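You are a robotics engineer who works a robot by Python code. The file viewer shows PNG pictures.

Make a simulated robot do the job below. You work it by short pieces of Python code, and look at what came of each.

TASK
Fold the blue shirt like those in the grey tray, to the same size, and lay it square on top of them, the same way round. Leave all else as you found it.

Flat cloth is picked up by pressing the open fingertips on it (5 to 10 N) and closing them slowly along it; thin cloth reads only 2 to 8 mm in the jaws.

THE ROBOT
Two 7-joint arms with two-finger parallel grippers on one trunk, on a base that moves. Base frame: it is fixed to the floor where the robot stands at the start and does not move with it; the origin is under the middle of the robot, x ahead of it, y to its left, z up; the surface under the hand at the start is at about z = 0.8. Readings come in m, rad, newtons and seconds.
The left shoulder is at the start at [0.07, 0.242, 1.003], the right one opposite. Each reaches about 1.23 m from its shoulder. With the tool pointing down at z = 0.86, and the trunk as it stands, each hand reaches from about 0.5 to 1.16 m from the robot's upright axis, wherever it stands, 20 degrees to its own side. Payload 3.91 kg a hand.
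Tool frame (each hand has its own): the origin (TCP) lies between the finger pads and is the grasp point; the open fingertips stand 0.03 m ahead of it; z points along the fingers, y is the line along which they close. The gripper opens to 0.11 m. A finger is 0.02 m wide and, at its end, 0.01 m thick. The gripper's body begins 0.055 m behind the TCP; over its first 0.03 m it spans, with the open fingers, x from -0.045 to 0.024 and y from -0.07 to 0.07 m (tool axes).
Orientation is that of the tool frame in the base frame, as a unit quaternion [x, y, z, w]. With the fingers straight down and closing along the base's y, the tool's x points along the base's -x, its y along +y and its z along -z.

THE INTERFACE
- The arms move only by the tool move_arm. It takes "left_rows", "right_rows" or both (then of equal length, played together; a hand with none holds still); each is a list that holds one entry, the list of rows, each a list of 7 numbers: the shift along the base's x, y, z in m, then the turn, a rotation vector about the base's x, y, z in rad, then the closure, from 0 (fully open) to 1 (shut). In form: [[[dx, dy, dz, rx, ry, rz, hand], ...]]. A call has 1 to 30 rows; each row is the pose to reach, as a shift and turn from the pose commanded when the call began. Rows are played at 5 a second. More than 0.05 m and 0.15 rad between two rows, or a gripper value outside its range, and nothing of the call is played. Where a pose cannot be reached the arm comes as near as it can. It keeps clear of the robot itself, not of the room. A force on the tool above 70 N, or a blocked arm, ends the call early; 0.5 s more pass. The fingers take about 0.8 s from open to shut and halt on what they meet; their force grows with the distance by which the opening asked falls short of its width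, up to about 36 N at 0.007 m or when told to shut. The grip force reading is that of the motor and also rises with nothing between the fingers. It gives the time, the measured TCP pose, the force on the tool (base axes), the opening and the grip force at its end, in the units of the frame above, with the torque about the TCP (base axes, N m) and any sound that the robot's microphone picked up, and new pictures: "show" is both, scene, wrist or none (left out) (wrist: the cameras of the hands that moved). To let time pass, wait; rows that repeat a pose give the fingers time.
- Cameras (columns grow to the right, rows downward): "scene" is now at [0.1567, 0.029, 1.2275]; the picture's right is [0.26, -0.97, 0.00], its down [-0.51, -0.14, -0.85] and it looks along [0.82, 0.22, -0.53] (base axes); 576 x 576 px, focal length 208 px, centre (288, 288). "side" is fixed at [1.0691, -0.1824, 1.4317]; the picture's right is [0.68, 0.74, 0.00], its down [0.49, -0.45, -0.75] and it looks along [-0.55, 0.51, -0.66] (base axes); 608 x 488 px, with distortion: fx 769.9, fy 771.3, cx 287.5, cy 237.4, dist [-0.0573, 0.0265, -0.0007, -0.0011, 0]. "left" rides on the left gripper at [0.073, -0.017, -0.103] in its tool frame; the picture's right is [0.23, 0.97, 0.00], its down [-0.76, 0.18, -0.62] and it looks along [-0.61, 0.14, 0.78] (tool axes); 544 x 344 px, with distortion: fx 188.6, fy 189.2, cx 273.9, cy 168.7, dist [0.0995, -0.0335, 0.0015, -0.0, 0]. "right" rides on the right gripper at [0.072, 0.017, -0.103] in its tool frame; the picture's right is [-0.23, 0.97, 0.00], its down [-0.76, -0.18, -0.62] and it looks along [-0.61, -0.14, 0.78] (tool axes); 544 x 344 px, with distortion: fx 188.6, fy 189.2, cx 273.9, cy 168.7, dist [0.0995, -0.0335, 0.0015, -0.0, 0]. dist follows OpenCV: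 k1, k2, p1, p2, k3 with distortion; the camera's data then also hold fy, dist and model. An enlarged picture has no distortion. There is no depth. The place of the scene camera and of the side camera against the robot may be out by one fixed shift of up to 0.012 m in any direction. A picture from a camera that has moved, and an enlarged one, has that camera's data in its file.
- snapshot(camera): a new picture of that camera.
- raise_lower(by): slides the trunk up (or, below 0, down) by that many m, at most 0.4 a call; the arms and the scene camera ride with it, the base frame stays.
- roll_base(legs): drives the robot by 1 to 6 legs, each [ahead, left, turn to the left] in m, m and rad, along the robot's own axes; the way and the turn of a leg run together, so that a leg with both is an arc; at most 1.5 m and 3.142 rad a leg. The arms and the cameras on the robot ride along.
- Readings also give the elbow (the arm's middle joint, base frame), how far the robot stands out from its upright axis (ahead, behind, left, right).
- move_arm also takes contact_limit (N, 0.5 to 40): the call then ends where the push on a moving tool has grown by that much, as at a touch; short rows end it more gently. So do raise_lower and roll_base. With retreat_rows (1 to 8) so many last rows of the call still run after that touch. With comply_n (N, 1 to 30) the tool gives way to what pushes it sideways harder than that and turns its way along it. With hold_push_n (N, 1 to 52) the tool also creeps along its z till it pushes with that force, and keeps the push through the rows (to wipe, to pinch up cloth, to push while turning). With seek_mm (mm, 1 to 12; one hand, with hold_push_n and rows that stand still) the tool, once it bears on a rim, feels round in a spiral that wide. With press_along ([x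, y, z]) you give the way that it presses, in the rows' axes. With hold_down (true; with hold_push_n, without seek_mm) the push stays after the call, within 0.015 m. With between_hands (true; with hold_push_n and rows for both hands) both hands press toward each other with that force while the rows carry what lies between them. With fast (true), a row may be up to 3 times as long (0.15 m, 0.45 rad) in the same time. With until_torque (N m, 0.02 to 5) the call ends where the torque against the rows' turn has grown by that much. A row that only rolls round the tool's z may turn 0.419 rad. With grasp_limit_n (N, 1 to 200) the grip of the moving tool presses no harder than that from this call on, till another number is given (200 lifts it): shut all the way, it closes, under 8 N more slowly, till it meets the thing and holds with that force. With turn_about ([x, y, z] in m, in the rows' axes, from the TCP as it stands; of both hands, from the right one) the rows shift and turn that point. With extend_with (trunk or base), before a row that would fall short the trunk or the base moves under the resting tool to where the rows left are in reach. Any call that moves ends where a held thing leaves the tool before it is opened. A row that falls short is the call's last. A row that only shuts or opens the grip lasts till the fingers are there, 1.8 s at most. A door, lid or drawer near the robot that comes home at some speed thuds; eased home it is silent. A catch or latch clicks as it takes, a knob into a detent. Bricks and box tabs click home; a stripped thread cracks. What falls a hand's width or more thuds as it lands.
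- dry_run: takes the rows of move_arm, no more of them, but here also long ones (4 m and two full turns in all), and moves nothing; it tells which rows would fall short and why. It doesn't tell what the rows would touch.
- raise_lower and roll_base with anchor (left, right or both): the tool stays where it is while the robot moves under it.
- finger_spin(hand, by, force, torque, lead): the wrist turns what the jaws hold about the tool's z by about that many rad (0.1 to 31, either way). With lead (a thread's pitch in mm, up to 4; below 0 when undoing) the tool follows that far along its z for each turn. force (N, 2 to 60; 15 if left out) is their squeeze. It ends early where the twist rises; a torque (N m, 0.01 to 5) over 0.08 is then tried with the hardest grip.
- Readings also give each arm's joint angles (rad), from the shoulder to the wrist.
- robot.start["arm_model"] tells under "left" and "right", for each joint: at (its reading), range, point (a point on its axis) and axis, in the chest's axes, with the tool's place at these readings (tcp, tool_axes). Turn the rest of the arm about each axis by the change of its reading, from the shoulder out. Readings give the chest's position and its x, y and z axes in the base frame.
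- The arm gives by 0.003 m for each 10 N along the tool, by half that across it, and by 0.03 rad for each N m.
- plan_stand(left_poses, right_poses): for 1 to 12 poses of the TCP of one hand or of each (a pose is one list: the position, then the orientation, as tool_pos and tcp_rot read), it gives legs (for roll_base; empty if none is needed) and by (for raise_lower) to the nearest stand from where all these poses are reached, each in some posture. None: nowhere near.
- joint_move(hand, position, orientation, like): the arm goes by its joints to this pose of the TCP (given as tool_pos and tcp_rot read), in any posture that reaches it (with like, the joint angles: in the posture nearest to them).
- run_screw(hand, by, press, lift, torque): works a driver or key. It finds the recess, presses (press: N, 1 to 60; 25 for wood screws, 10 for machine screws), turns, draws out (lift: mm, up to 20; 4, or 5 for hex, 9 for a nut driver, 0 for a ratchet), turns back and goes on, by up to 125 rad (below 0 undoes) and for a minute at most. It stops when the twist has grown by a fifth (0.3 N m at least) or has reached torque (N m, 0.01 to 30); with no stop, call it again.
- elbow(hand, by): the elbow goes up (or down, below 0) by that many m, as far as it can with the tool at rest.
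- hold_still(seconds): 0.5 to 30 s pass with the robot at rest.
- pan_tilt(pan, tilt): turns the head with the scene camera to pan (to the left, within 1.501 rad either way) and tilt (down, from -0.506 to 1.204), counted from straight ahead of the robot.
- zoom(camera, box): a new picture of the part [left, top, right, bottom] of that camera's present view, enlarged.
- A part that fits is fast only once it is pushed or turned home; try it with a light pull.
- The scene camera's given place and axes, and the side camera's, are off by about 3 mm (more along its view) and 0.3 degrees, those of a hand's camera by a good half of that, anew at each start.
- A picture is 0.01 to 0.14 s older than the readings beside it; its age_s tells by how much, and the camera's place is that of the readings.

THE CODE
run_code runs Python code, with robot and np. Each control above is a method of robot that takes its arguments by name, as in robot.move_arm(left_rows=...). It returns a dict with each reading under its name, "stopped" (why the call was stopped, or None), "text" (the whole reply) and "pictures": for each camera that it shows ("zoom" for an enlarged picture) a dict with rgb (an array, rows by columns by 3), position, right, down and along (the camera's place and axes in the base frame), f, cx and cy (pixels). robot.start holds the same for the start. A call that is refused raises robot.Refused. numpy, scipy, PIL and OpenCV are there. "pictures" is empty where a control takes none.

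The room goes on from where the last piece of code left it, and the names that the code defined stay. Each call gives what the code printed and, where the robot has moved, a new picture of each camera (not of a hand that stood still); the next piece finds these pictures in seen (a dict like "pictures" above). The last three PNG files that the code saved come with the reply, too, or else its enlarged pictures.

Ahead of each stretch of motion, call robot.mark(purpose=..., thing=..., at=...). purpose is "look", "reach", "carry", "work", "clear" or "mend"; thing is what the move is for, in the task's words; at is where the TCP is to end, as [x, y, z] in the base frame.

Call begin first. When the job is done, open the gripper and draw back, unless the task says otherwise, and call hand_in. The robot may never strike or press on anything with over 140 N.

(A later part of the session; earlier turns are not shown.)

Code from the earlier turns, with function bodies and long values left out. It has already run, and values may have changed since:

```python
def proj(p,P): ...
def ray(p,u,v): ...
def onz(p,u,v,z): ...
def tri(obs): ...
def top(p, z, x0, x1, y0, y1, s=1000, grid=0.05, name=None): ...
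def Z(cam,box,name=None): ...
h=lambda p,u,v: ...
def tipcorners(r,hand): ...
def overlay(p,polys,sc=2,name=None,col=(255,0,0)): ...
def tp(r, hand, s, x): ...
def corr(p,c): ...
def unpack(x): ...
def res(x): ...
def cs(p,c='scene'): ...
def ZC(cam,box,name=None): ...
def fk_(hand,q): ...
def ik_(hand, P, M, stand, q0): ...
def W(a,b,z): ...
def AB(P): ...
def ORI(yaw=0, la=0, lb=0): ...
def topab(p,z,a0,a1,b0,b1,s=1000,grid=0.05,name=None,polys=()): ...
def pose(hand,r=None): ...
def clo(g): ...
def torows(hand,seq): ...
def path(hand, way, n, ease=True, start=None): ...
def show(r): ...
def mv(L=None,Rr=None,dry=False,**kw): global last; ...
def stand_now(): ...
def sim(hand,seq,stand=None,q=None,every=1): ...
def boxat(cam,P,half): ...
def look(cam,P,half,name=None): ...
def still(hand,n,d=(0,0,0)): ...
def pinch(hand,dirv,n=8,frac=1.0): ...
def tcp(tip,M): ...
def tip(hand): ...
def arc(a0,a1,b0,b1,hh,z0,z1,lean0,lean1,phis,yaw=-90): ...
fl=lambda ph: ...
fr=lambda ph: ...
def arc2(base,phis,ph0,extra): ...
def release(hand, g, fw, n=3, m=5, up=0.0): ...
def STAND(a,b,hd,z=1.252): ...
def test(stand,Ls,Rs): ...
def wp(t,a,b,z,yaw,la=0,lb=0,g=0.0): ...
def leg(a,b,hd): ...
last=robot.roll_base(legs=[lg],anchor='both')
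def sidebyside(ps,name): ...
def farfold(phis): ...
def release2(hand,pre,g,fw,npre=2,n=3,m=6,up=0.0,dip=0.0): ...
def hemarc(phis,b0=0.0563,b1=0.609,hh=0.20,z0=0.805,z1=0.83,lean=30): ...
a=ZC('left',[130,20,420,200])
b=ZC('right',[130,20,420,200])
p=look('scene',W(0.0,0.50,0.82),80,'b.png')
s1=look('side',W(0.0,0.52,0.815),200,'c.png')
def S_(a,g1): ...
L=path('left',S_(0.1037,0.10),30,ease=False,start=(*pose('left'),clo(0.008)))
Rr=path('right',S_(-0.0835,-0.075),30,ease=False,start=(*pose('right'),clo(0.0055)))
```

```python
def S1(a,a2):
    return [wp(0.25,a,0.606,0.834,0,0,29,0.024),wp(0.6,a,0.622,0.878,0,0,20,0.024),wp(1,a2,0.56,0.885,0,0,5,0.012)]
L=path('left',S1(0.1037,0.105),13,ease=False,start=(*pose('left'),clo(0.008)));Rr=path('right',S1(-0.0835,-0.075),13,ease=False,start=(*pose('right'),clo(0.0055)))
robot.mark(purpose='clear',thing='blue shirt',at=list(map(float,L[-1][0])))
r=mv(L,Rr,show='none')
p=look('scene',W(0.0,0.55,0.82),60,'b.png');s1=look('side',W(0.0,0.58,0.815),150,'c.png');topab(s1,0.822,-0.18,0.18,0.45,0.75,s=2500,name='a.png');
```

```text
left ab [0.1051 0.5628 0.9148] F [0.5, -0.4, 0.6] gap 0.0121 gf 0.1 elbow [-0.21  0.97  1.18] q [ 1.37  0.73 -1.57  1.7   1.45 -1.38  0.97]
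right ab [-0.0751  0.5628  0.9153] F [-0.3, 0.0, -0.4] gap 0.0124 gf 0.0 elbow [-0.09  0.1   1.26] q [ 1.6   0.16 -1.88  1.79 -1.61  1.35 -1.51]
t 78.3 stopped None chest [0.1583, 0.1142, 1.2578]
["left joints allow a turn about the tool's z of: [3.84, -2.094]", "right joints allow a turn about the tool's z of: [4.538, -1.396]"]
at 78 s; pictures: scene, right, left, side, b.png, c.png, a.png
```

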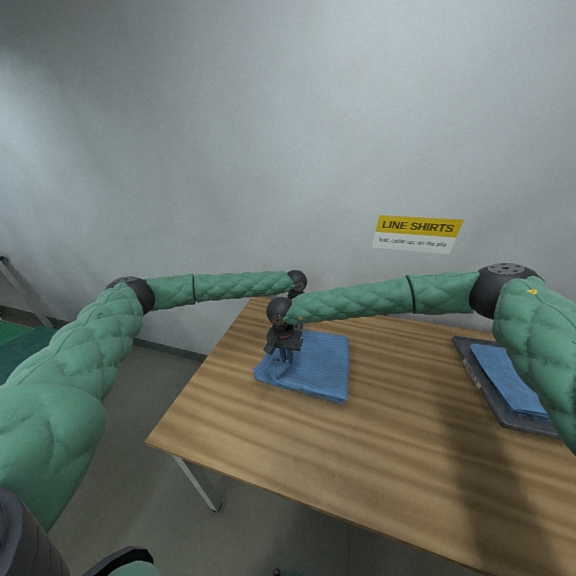

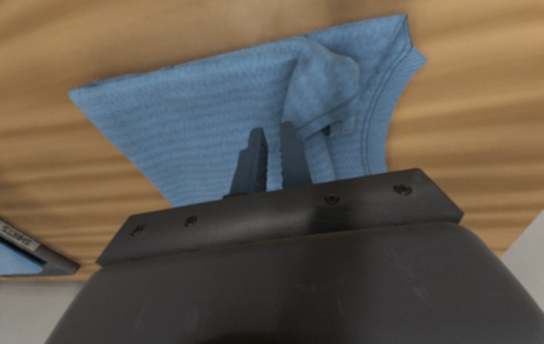

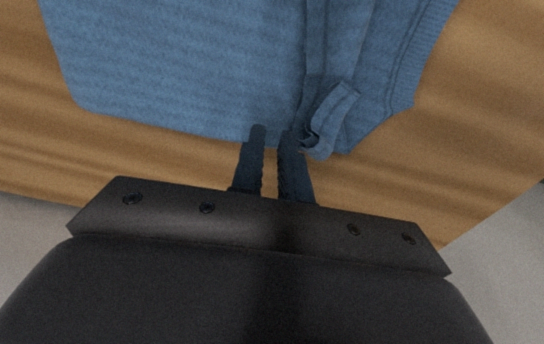

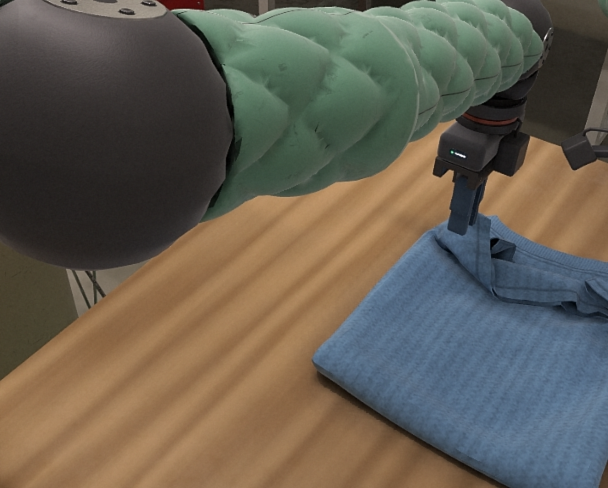

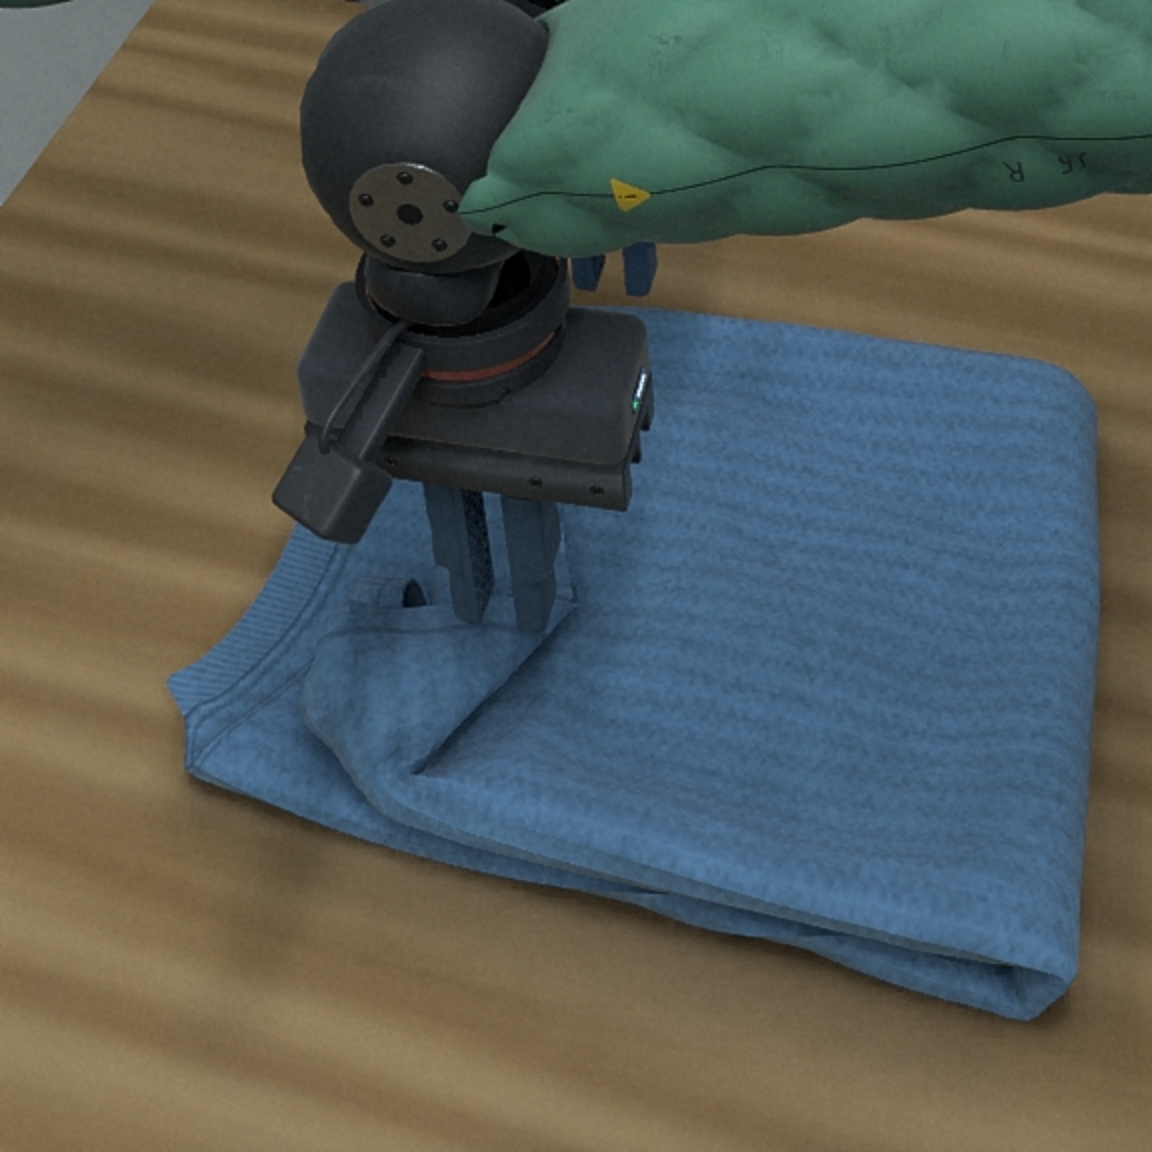

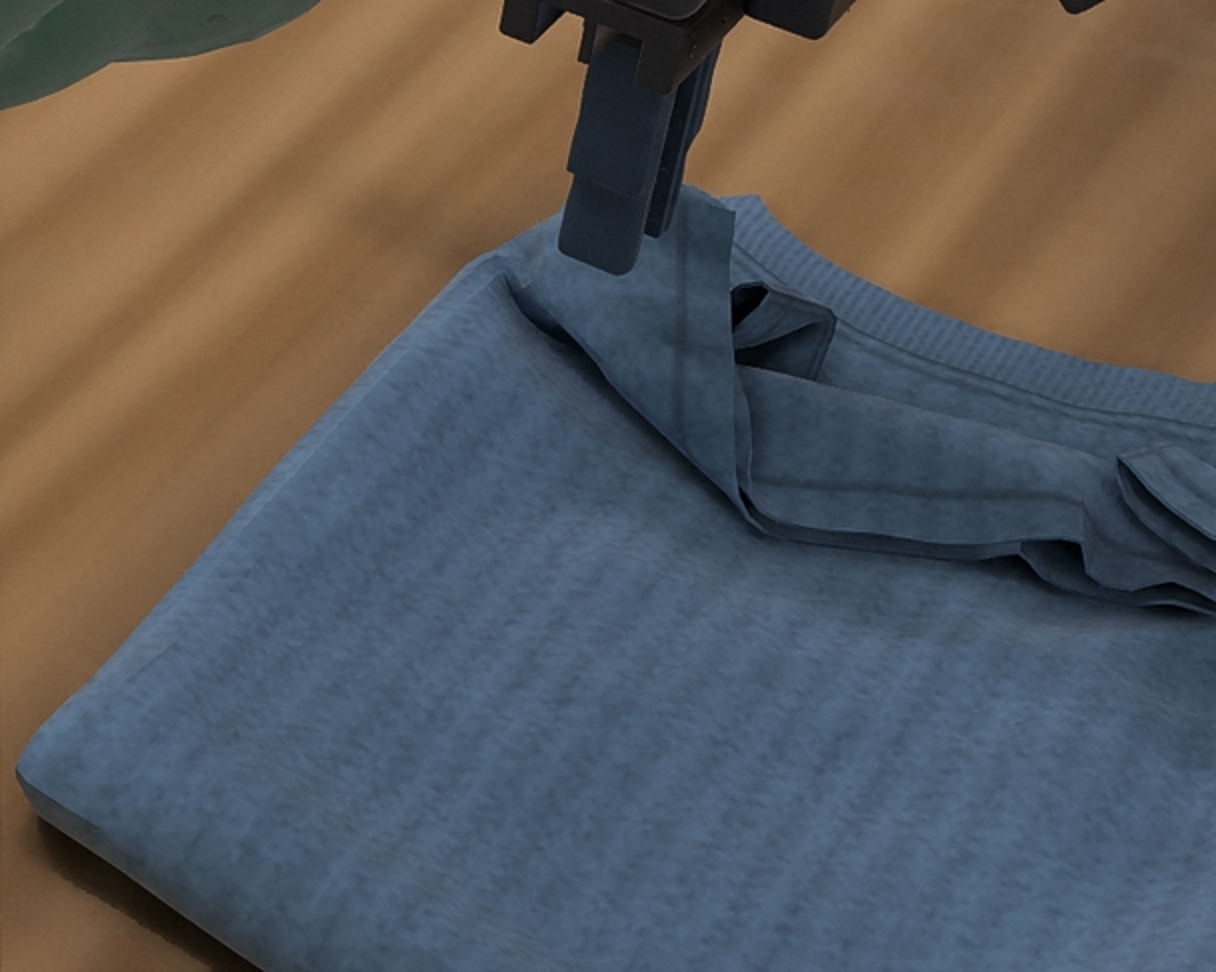

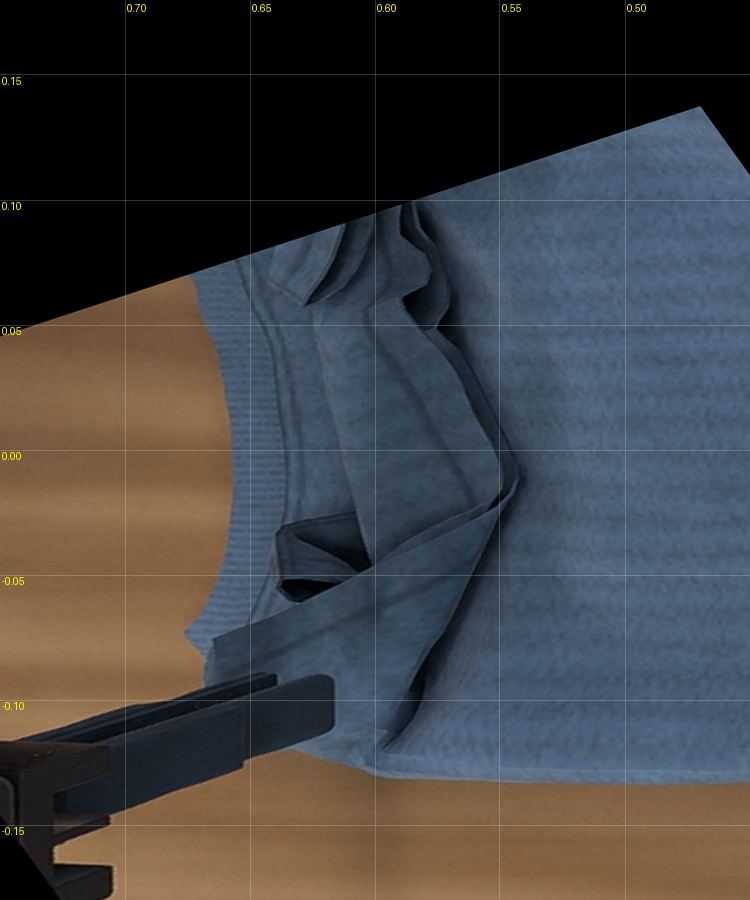

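```python
Rr=path('right',[wp(0.17,-0.012,0.520,0.862,30,0,0,0.004),wp(0.28,-0.012,0.522,0.8195,35,0,0,0.004),wp(0.48,-0.065,0.595,0.8185,35,0,0,0.004),wp(0.7,-0.125,0.680,0.8205,35,0,0,0.004),wp(0.85,-0.13,0.675,0.875,25,0,0,0.01),wp(1,-0.115,0.62,0.90,12,0,-5,0.025)],30,ease=False)
L=path('left',[wp(0.2,0.165,0.552,0.885,0,0,0,0.004),wp(0.42,0.118,0.546,0.862,0,0,0,0.004),wp(0.54,0.098,0.546,0.8215,0,0,0,0.004),wp(0.72,0.10,0.615,0.8185,0,0,0,0.004),wp(0.9,0.105,0.69,0.8175,0,0,0,0.004),wp(1,0.108,0.695,0.868,0,0,0,0.01)],30,ease=False)
mv(L,Rr,dry=True)
robot.mark(purpose='mend',thing='blue shirt: smooth the doubled hem',at=list(map(float,L[-1][0])))
r=mv(L,Rr,show='none')
p=look('scene',W(0.0,0.55,0.82),60,'b.png');s1=look('side',W(0.0,0.58,0.815),150,'c.png');topab(p,0.815,-0.22,0.25,0.25,0.8,s=1600,name='a.png');
```

```text
left_rows max step 0.023 0.022
right_rows max step 0.023 0.143
every row is in reach
left ab [0.1079 0.6952 0.8981] F [0.3, -0.5, 0.1] gap 0.0103 gf 0.0 elbow [-0.27  1.03  1.19] q [ 1.39  0.88 -1.62  1.68  1.42 -1.39  0.82]
right ab [-0.1155  0.6168  0.9301] F [-0.3, 0.0, 0.0] gap 0.0254 gf 0.0 elbow [-0.09  0.11  1.24] q [ 1.55  0.14 -1.8   1.84 -1.67  1.26 -1.63]
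t 84.8 stopped None chest [0.1568, 0.116, 1.2575]
["left joints allow a turn about the tool's z of: [3.665, -2.094]", "right joints allow a turn about the tool's z of: [4.712, -1.222]"]
at 85 s; pictures: scene, right, left, side, b.png, c.png, a.png
```

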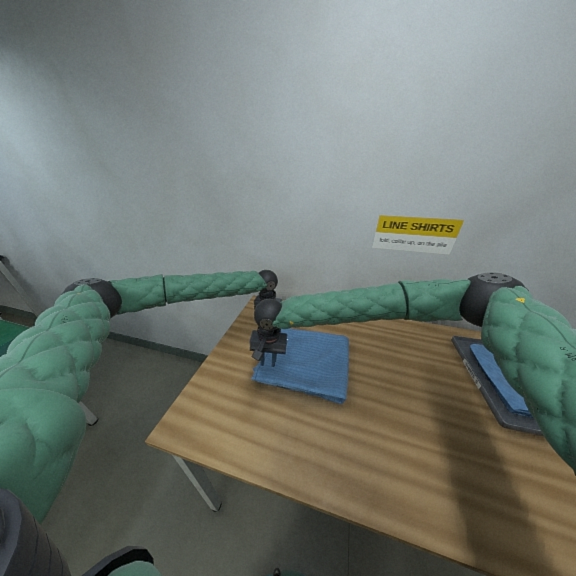

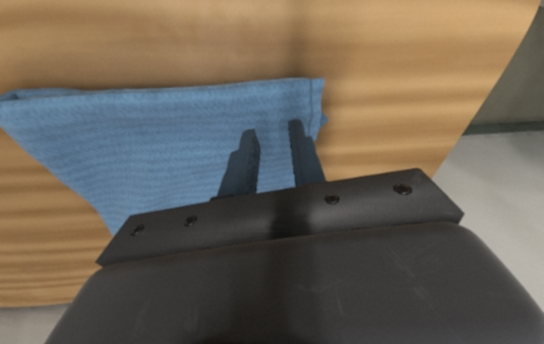

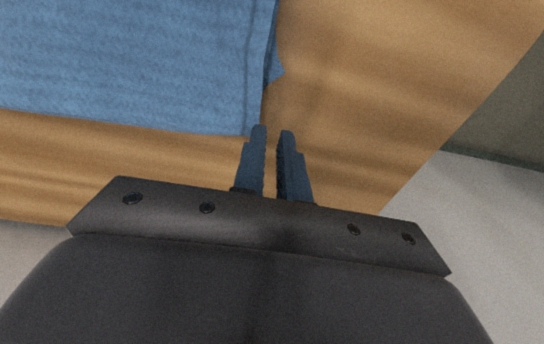

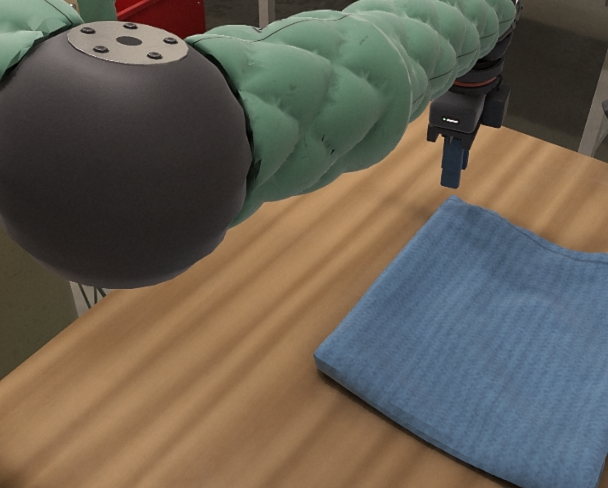

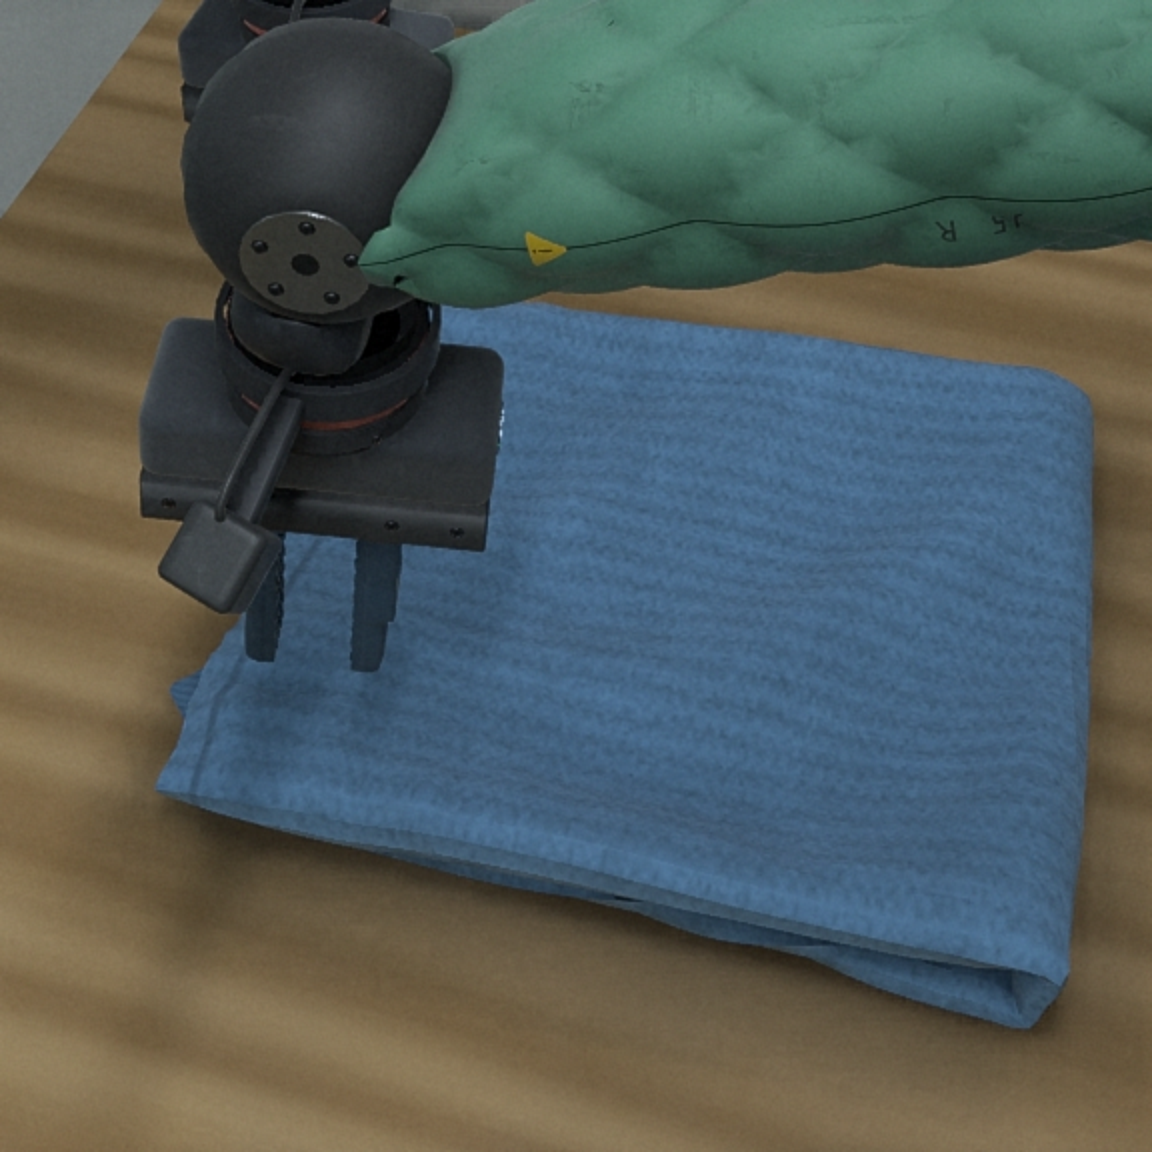

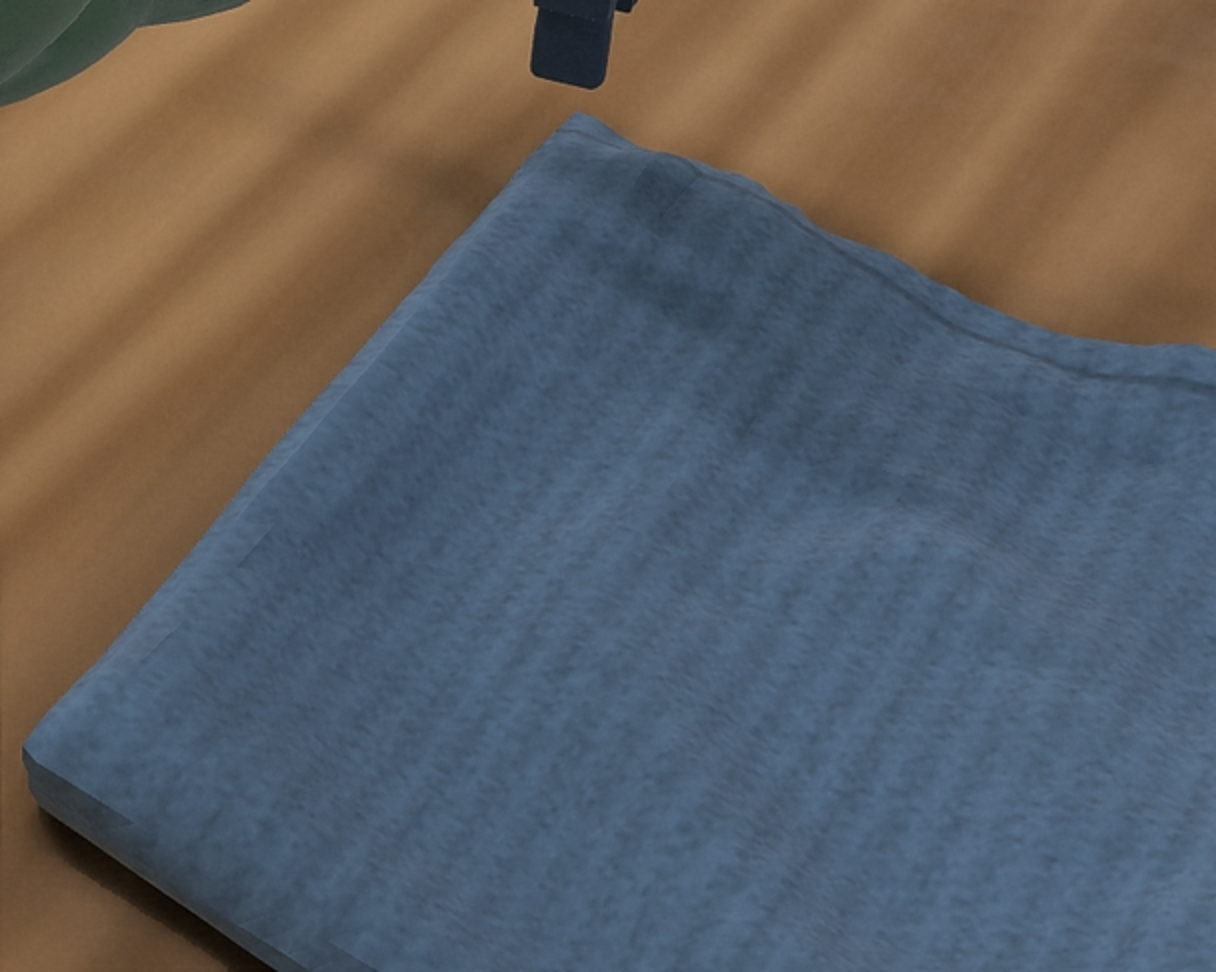

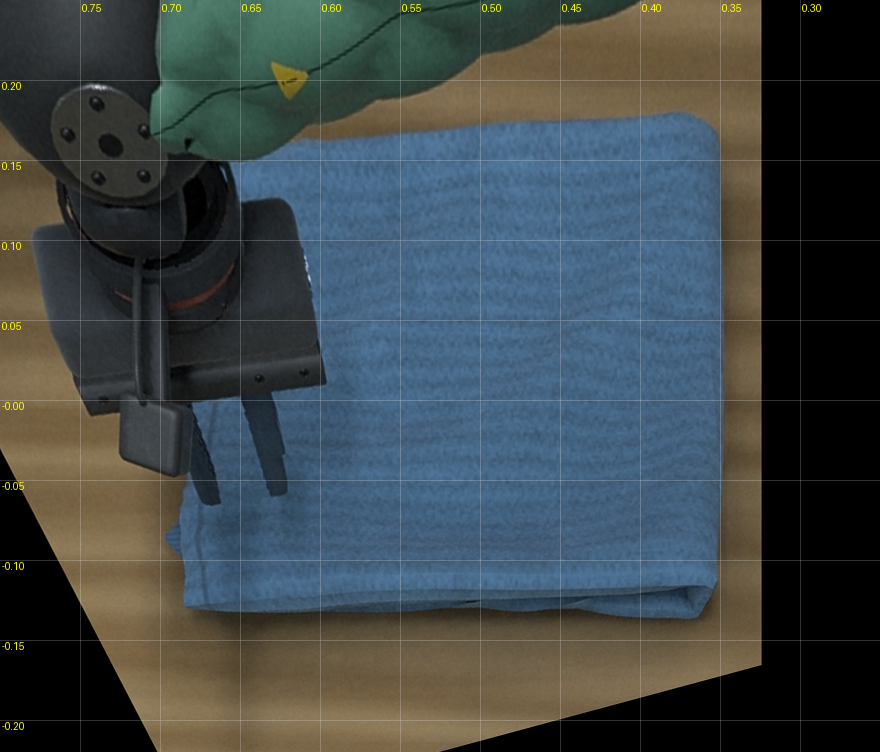

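```python
def scoop(a,b,z,lb,g,yaw=0):
    # pose with the lower finger's outer tip corner at (a,b,z)
    M=ORI(yaw,0,lb);y=M[:,1]*np.sign(M[2,1])
    return W(a,b,z)-0.03*M[:,2]+y*(g/2+0.01),M,clo(g)
aF,aN=0.116,-0.083;LB=-58;G=0.072
def appr(hand,a):
    return path(hand,[wp(0.4,a,0.48,0.915,0,0,-25,0.04),(0.8,*scoop(a,0.322,0.835,-55,G)),(1,*scoop(a,0.325,0.803,LB,G))],20)
L=appr('left',aF);Rr=appr('right',aN)
mv(L,Rr,dry=True)
qL=sim('left',L,every=5);qR=sim('right',Rr,every=5)
for stn in [(-0.66,0.17,-30),(-0.64,0.15,-20),(-0.66,0.12,-25)]:
    seq=lambda a:[(a-0.05,0.12,1.25,0,0,-5),(a,-0.2,1.25,0,0,10),(a,-0.47,1.2,0,0,25),(a,-0.33,1.02,0,0,40),(a,-0.165,0.85,0,0,52),(a,-0.09,0.88,0,0,50)]
    test(STAND(*stn),seq(0.225),seq(0.026))
```

```text
left_rows max step 0.032 0.105
right_rows max step 0.032 0.105
every row is in reach
left [0.113 0.574 0.931] err 0.0 q [ 1.45  0.65 -1.67  1.65  1.36 -1.57  1.02] elbow [-0.18  0.93  1.2 ]
left [0.116 0.42  0.937] err 0.0 q [ 1.5   0.28 -1.79  1.45  1.32 -1.86  1.18] elbow [-0.1   0.75  1.22]
left [0.116 0.324 0.889] err 0.0 q [ 1.55 -0.09 -2.13  1.13  1.46 -1.96  1.18] elbow [-0.09  0.56  1.23]
left [0.116 0.324 0.858] err 0.0 q [ 1.52 -0.13 -2.19  1.07  1.45 -1.95  1.17] elbow [-0.1   0.54  1.21]
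right [-0.095  0.544  0.941] err 0.0 q [ 1.51  0.33 -1.78  1.94 -1.7   1.15 -1.59] elbow [-0.11  0.01  1.22]
right [-0.082  0.424  0.937] err 0.0 q [ 1.4   0.68 -1.72  2.07 -1.7   0.86 -1.76] elbow [-0.19 -0.16  1.18]
right [-0.083  0.324  0.889] err 0.0 q [ 1.14  0.94 -1.6   2.05 -1.29  0.55 -2.42] elbow [-0.31 -0.26  1.11]
right [-0.083  0.324  0.858] err 0.0 q [ 1.06  0.93 -1.57  2.01 -1.22  0.52 -2.55] elbow [-0.32 -0.26  1.09]
stand [ 0.232 -0.099 -0.319  1.252]
  left (0.175, 0.12, 1.25, 0, 0, -5) err 0.0 [ 1.78  0.97 -1.46  1.71  1.71 -1.92  1.29] el [0.01 0.55 1.33]
  left (0.225, -0.2, 1.25, 0, 0, 10) err 0.0 [ 1.72  0.48 -1.42  1.2   1.68 -1.66  1.28] el [0.05 0.29 1.34]
  left (0.225, -0.47, 1.2, 0, 0, 25) err 0.0 [ 1.66 -0.03 -1.36  0.51  1.65 -1.37  1.06] el [-0.05  0.03  1.31]
  left (0.225, -0.33, 1.02, 0, 0, 40) err 0.0 [ 1.36  0.45 -1.34  1.23  1.58 -0.98  1.21] el [0.04 0.28 1.16]
  left (0.225, -0.165, 0.85, 0, 0, 52) err 0.0 [ 1.03  0.74 -1.25  1.44  1.7  -0.67  0.91] el [0.   0.45 1.05]
  left (0.225, -0.09, 0.88, 0, 0, 50) err 0.0 [ 1.04  0.87 -1.24  1.55  1.73 -0.71  0.92] el [-0.    0.52  1.08]
  right (-0.024000000000000004, 0.12, 1.25, 0, 0, -5) err 0.0 [ 1.86  0.06 -1.47  1.66 -1.23  1.58 -2.03] el [-0.28 -0.33  1.41]
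  right (0.026, -0.2, 1.25, 0, 0, 10) err 0.0 [ 1.88  0.35 -1.6   1.57 -1.41  1.76 -2.46] el [-0.38 -0.45  1.41]
  right (0.026, -0.47, 1.2, 0, 0, 25) err 0.0 [ 1.87  0.54 -1.77  1.45 -1.72  1.72 -2.81] el [-0.45 -0.52  1.39]
  right (0.026, -0.33, 1.02, 0, 0, 40) err 0.0 [ 1.74  0.36 -1.93  1.63 -1.94  1.74 -2.41] el [-0.37 -0.47  1.33]
  right (0.026, -0.165, 0.85, 0, 0, 52) err 0.0 [ 1.54  0.04 -2.06  1.52 -2.06  1.86 -2.12] el [-0.25 -0.33  1.22]
  right (0.026, -0.09, 0.88, 0, 0, 50) err 0.0 [ 1.54 -0.04 -2.    1.52 -2.    1.92 -2.08] el [-0.24 -0.3   1.23]
stand [ 0.256 -0.114 -0.145  1.252]
  left (0.175, 0.12, 1.25, 0, 0, -5) err 0.0 [ 1.77  0.78 -1.46  1.67  1.72 -1.89  1.26] el [-0.    0.55  1.34]
  left (0.225, -0.2, 1.25, 0, 0, 10) err 0.0 [ 1.72  0.28 -1.41  1.14  1.69 -1.65  1.24] el [0.03 0.28 1.34]
  left (0.225, -0.47, 1.2, 0, 0, 25) err 0.0 [ 1.68 -0.3  -1.34  0.29  1.67 -1.38  0.94] el [-0.09  0.    1.32]
  left (0.225, -0.33, 1.02, 0, 0, 40) err 0.0 [ 1.37  0.25 -1.35  1.17  1.58 -1.    1.17] el [0.03 0.27 1.16]
  left (0.225, -0.165, 0.85, 0, 0, 52) err 0.0 [ 1.06  0.55 -1.27  1.39  1.67 -0.72  0.88] el [-0.01  0.45  1.03]
  left (0.225, -0.09, 0.88, 0, 0, 50) err 0.0 [ 1.07  0.68 -1.26  1.51  1.69 -0.77  0.9 ] el [-0.02  0.51  1.05]
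  right (-0.024000000000000004, 0.12, 1.25, 0, 0, -5) err 0.0 [ 1.87  0.23 -1.49  1.8  -1.22  1.57 -1.9 ] el [-0.22 -0.36  1.42]
  right (0.026, -0.2, 1.25, 0, 0, 10) err 0.0 [ 1.9   0.58 -1.61  1.74 -1.39  1.8  -2.33] el [-0.34 -0.5   1.41]
  right (0.026, -0.47, 1.2, 0, 0, 25) err 0.0 [ 1.89  0.81 -1.76  1.66 -1.74  1.8  -2.71] el [-0.43 -0.58  1.37]
  right (0.026, -0.33, 1.02, 0, 0, 40) err 0.0 [ 1.73  0.6  -1.92  1.81 -1.96  1.83 -2.31] el [-0.33 -0.52  1.32]
  right (0.026, -0.165, 0.85, 0, 0, 52) err 0.0 [ 1.52  0.25 -2.03  1.68 -2.05  1.94 -2.  ] el [-0.2  -0.38  1.21]
  right (0.026, -0.09, 0.88, 0, 0, 50) err 0.0 [ 1.56  0.15 -2.01  1.68 -1.93  1.96 -1.94] el [-0.17 -0.33  1.23]
stand [ 0.242 -0.148 -0.232  1.252]
  left (0.175, 0.12, 1.25, 0, 0, -5) err 0.0 [ 1.78  0.94 -1.46  1.7   1.71 -1.91  1.22] el [-0.02  0.54  1.33]
  left (0.225, -0.2, 1.25, 0, 0, 10) err 0.0 [ 1.72  0.45 -1.42  1.23  1.69 -1.66  1.25] el [0.03 0.28 1.34]
  left (0.225, -0.47, 1.2, 0, 0, 25) err 0.0 [ 1.65 -0.02 -1.36  0.63  1.66 -1.37  1.09] el [-0.04  0.04  1.31]
  left (0.225, -0.33, 1.02, 0, 0, 40) err 0.0 [ 1.35  0.42 -1.33  1.26  1.6  -0.99  1.18] el [0.03 0.27 1.16]
  left (0.225, -0.165, 0.85, 0, 0, 52) err 0.0 [ 1.03  0.7  -1.24  1.44  1.73 -0.71  0.84] el [-0.02  0.44  1.04]
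  left (0.225, -0.09, 0.88, 0, 0, 50) err 0.0 [ 1.03  0.83 -1.23  1.54  1.76 -0.76  0.85] el [-0.03  0.51  1.07]
  right (-0.024000000000000004, 0.12, 1.25, 0, 0, -5) err 0.0 [ 1.86  0.07 -1.47  1.67 -1.23  1.58 -1.95] el [-0.24 -0.35  1.41]
  right (0.026, -0.2, 1.25, 0, 0, 10) err 0.0 [ 1.89  0.4  -1.6   1.64 -1.39  1.78 -2.35] el [-0.34 -0.5   1.41]
  right (0.026, -0.47, 1.2, 0, 0, 25) err 0.0 [ 1.88  0.63 -1.76  1.57 -1.71  1.77 -2.7 ] el [-0.43 -0.58  1.39]
  right (0.026, -0.33, 1.02, 0, 0, 40) err 0.0 [ 1.74  0.42 -1.92  1.71 -1.92  1.8  -2.31] el [-0.33 -0.51  1.33]
  right (0.026, -0.165, 0.85, 0, 0, 52) err 0.0 [ 1.53  0.07 -2.05  1.56 -2.01  1.9  -2.04] el [-0.22 -0.36  1.22]
  right (0.026, -0.09, 0.88, 0, 0, 50) err 0.0 [ 1.54 -0.01 -1.99  1.55 -1.95  1.96 -2.  ] el [-0.2  -0.32  1.22]
at 85 s; pictures: scene, side
```

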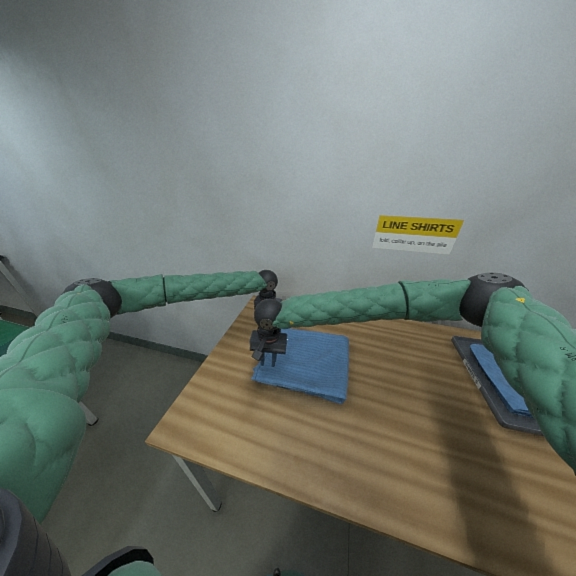

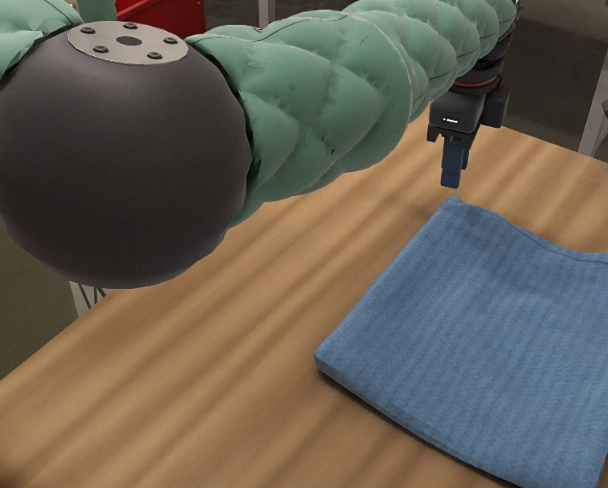

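```python
robot.mark(purpose='reach',thing='blue shirt: folded end',at=list(map(float,L[-1][0])))
r=mv(L,Rr,show='none')
def lowtip(hand):
    P,M=pose(hand);y=M[:,1]*np.sign(M[2,1]);return AB(P+0.03*M[:,2]-y*(last[hand+'_finger_gap']/2+0.01))
print(lowtip('left'),lowtip('right'))
p=look('scene',W(0.0,0.38,0.82),60,'b.png');a=ZC('left',[100,0,460,220]);b=ZC('right',[100,0,460,220]);sidebyside([a,b],'a.png')
```

```text
left ab [0.1161 0.3234 0.8584] F [0.1, -0.6, 0.4] gap 0.0713 gf 0.0 elbow [-0.1   0.55  1.22] q [ 1.54 -0.11 -2.17  1.11  1.45 -1.97  1.19]
right ab [-0.083   0.3245  0.858 ] F [-0.3, 0.0, 0.0] gap 0.0714 gf 0.0 elbow [-0.32 -0.26  1.09] q [ 1.07  0.92 -1.57  2.03 -1.25  0.52 -2.51]
t 89.9 stopped None chest [0.1586, 0.108, 1.2582]
["left joints allow a turn about the tool's z of: [4.014, -1.745]", "right joints allow a turn about the tool's z of: [6.283, -0.524]"]
[0.1157 0.3248 0.8038] [-0.0832  0.3255  0.8033]
at 90 s; pictures: scene, right, left, side, b.png, a.png
```

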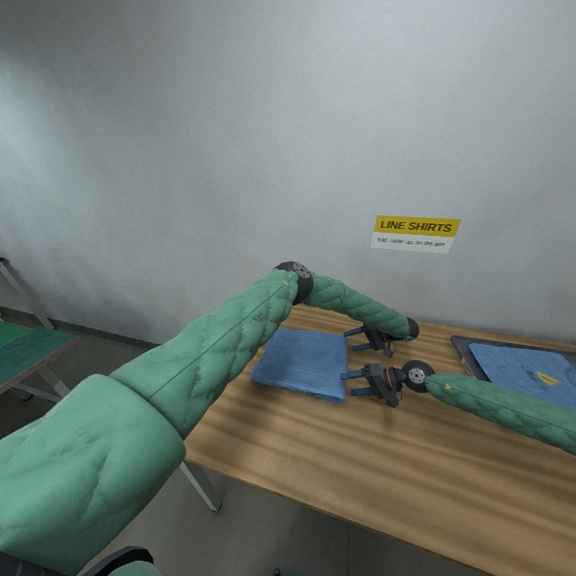

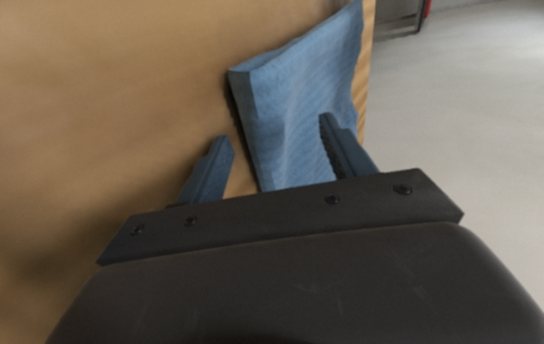

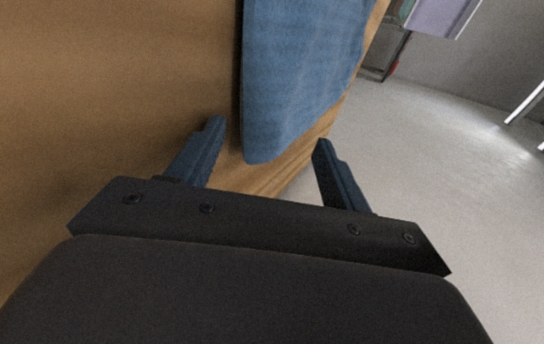

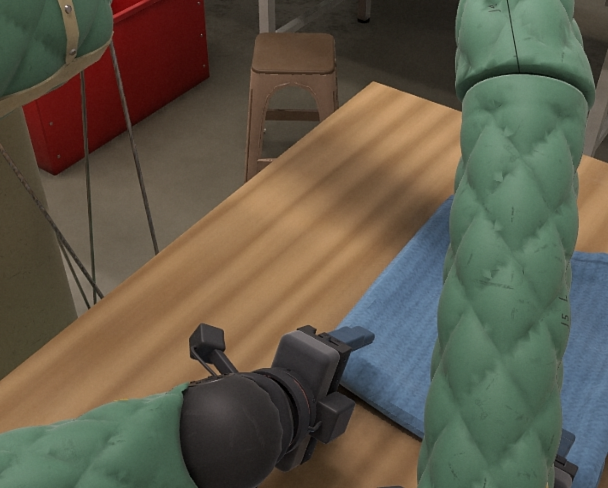

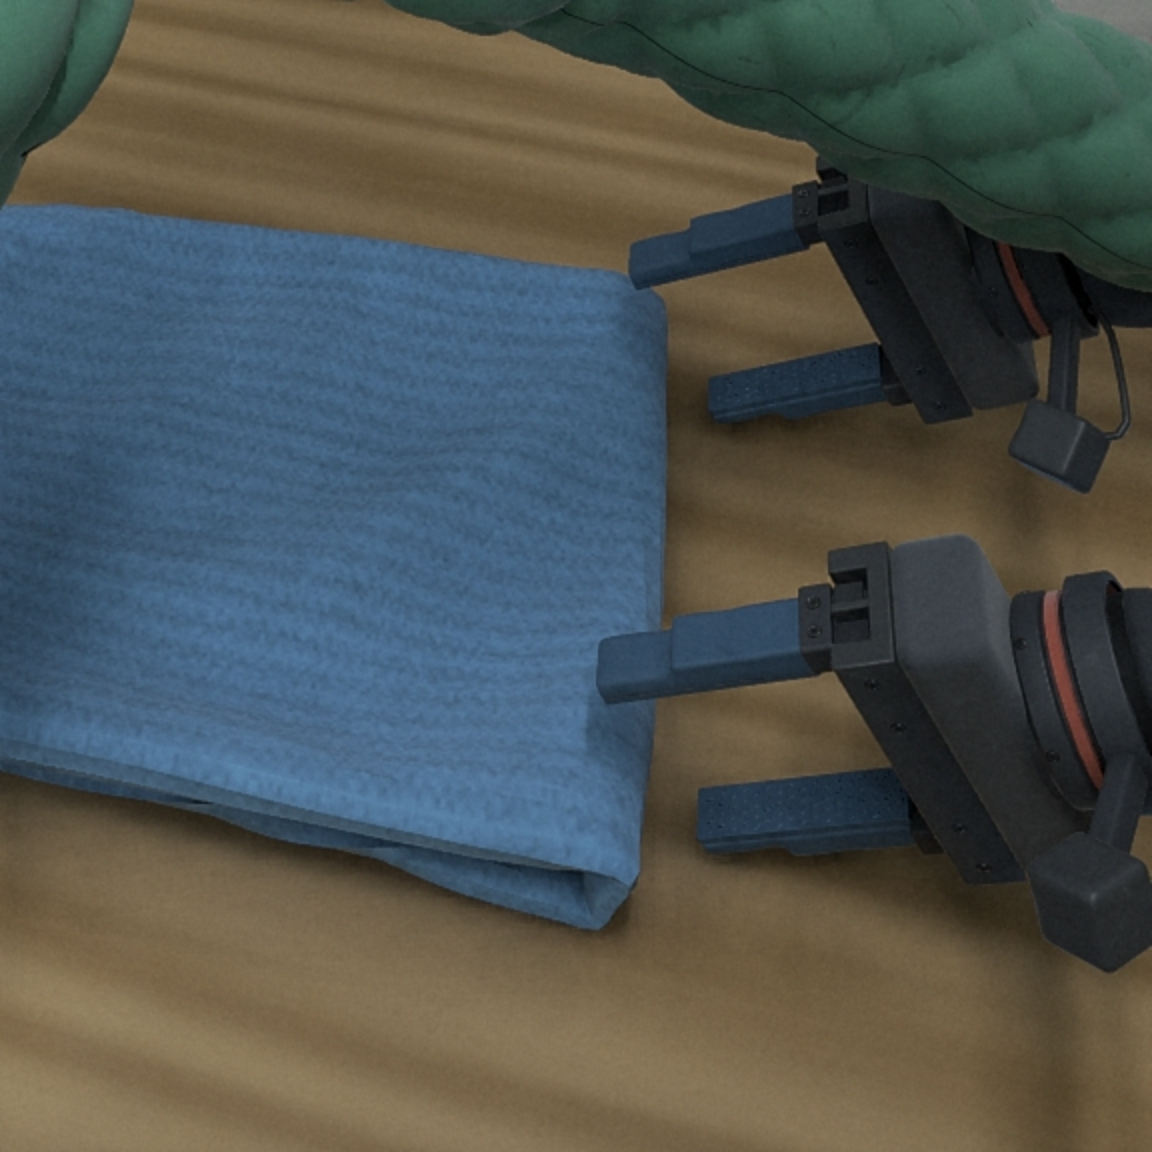

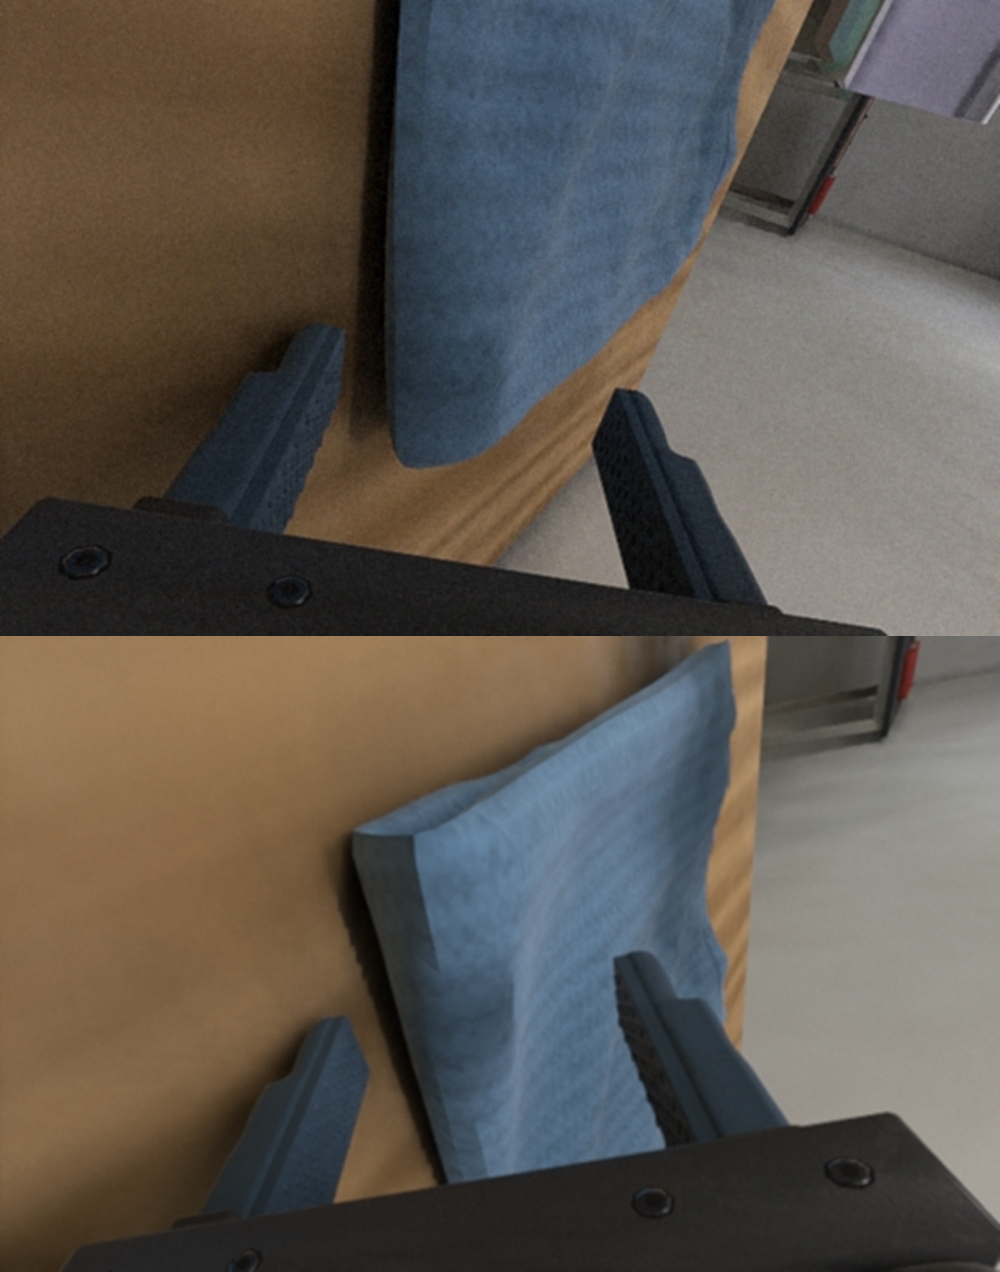

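```python
def sl(a): return [scoop(a,b,z,LB,G) for b,z in[(0.333,0.8012),(0.343,0.8003),(0.353,0.8),(0.363,0.8),(0.372,0.8),(0.380,0.8),(0.385,0.8)]]
L=sl(aF);Rr=sl(aN)
robot.mark(purpose='reach',thing='blue shirt: folded end',at=list(map(float,L[-1][0])))
r=mv(L,Rr,show='none')
print(lowtip('left'),lowtip('right'))
p=look('scene',W(0.0,0.45,0.82),60,'b.png');a=ZC('left',[100,0,460,220]);b=ZC('right',[100,0,460,220]);sidebyside([a,b],'a.png')
```

```text
left ab [0.1161 0.3836 0.8548] F [0.5, -3.8, 2.9] gap 0.0712 gf 0.1 elbow [-0.09  0.6   1.23] q [ 1.57 -0.   -2.19  1.23  1.43 -1.92  1.22]
right ab [-0.083   0.3825  0.8554] F [-0.1, -3.3, 2.9] gap 0.0713 gf 0.0 elbow [-0.28 -0.22  1.09] q [ 1.12  0.83 -1.64  2.01 -1.38  0.45 -2.35]
t 91.7 stopped None chest [0.1582, 0.1085, 1.2578]
["left joints allow a turn about the tool's z of: [4.189, -1.745]", "right joints allow a turn about the tool's z of: [6.283, -0.524]"]
[0.1163 0.3846 0.8002] [-0.083   0.3836  0.8008]
at 92 s; pictures: scene, right, left, side, b.png, a.png
```

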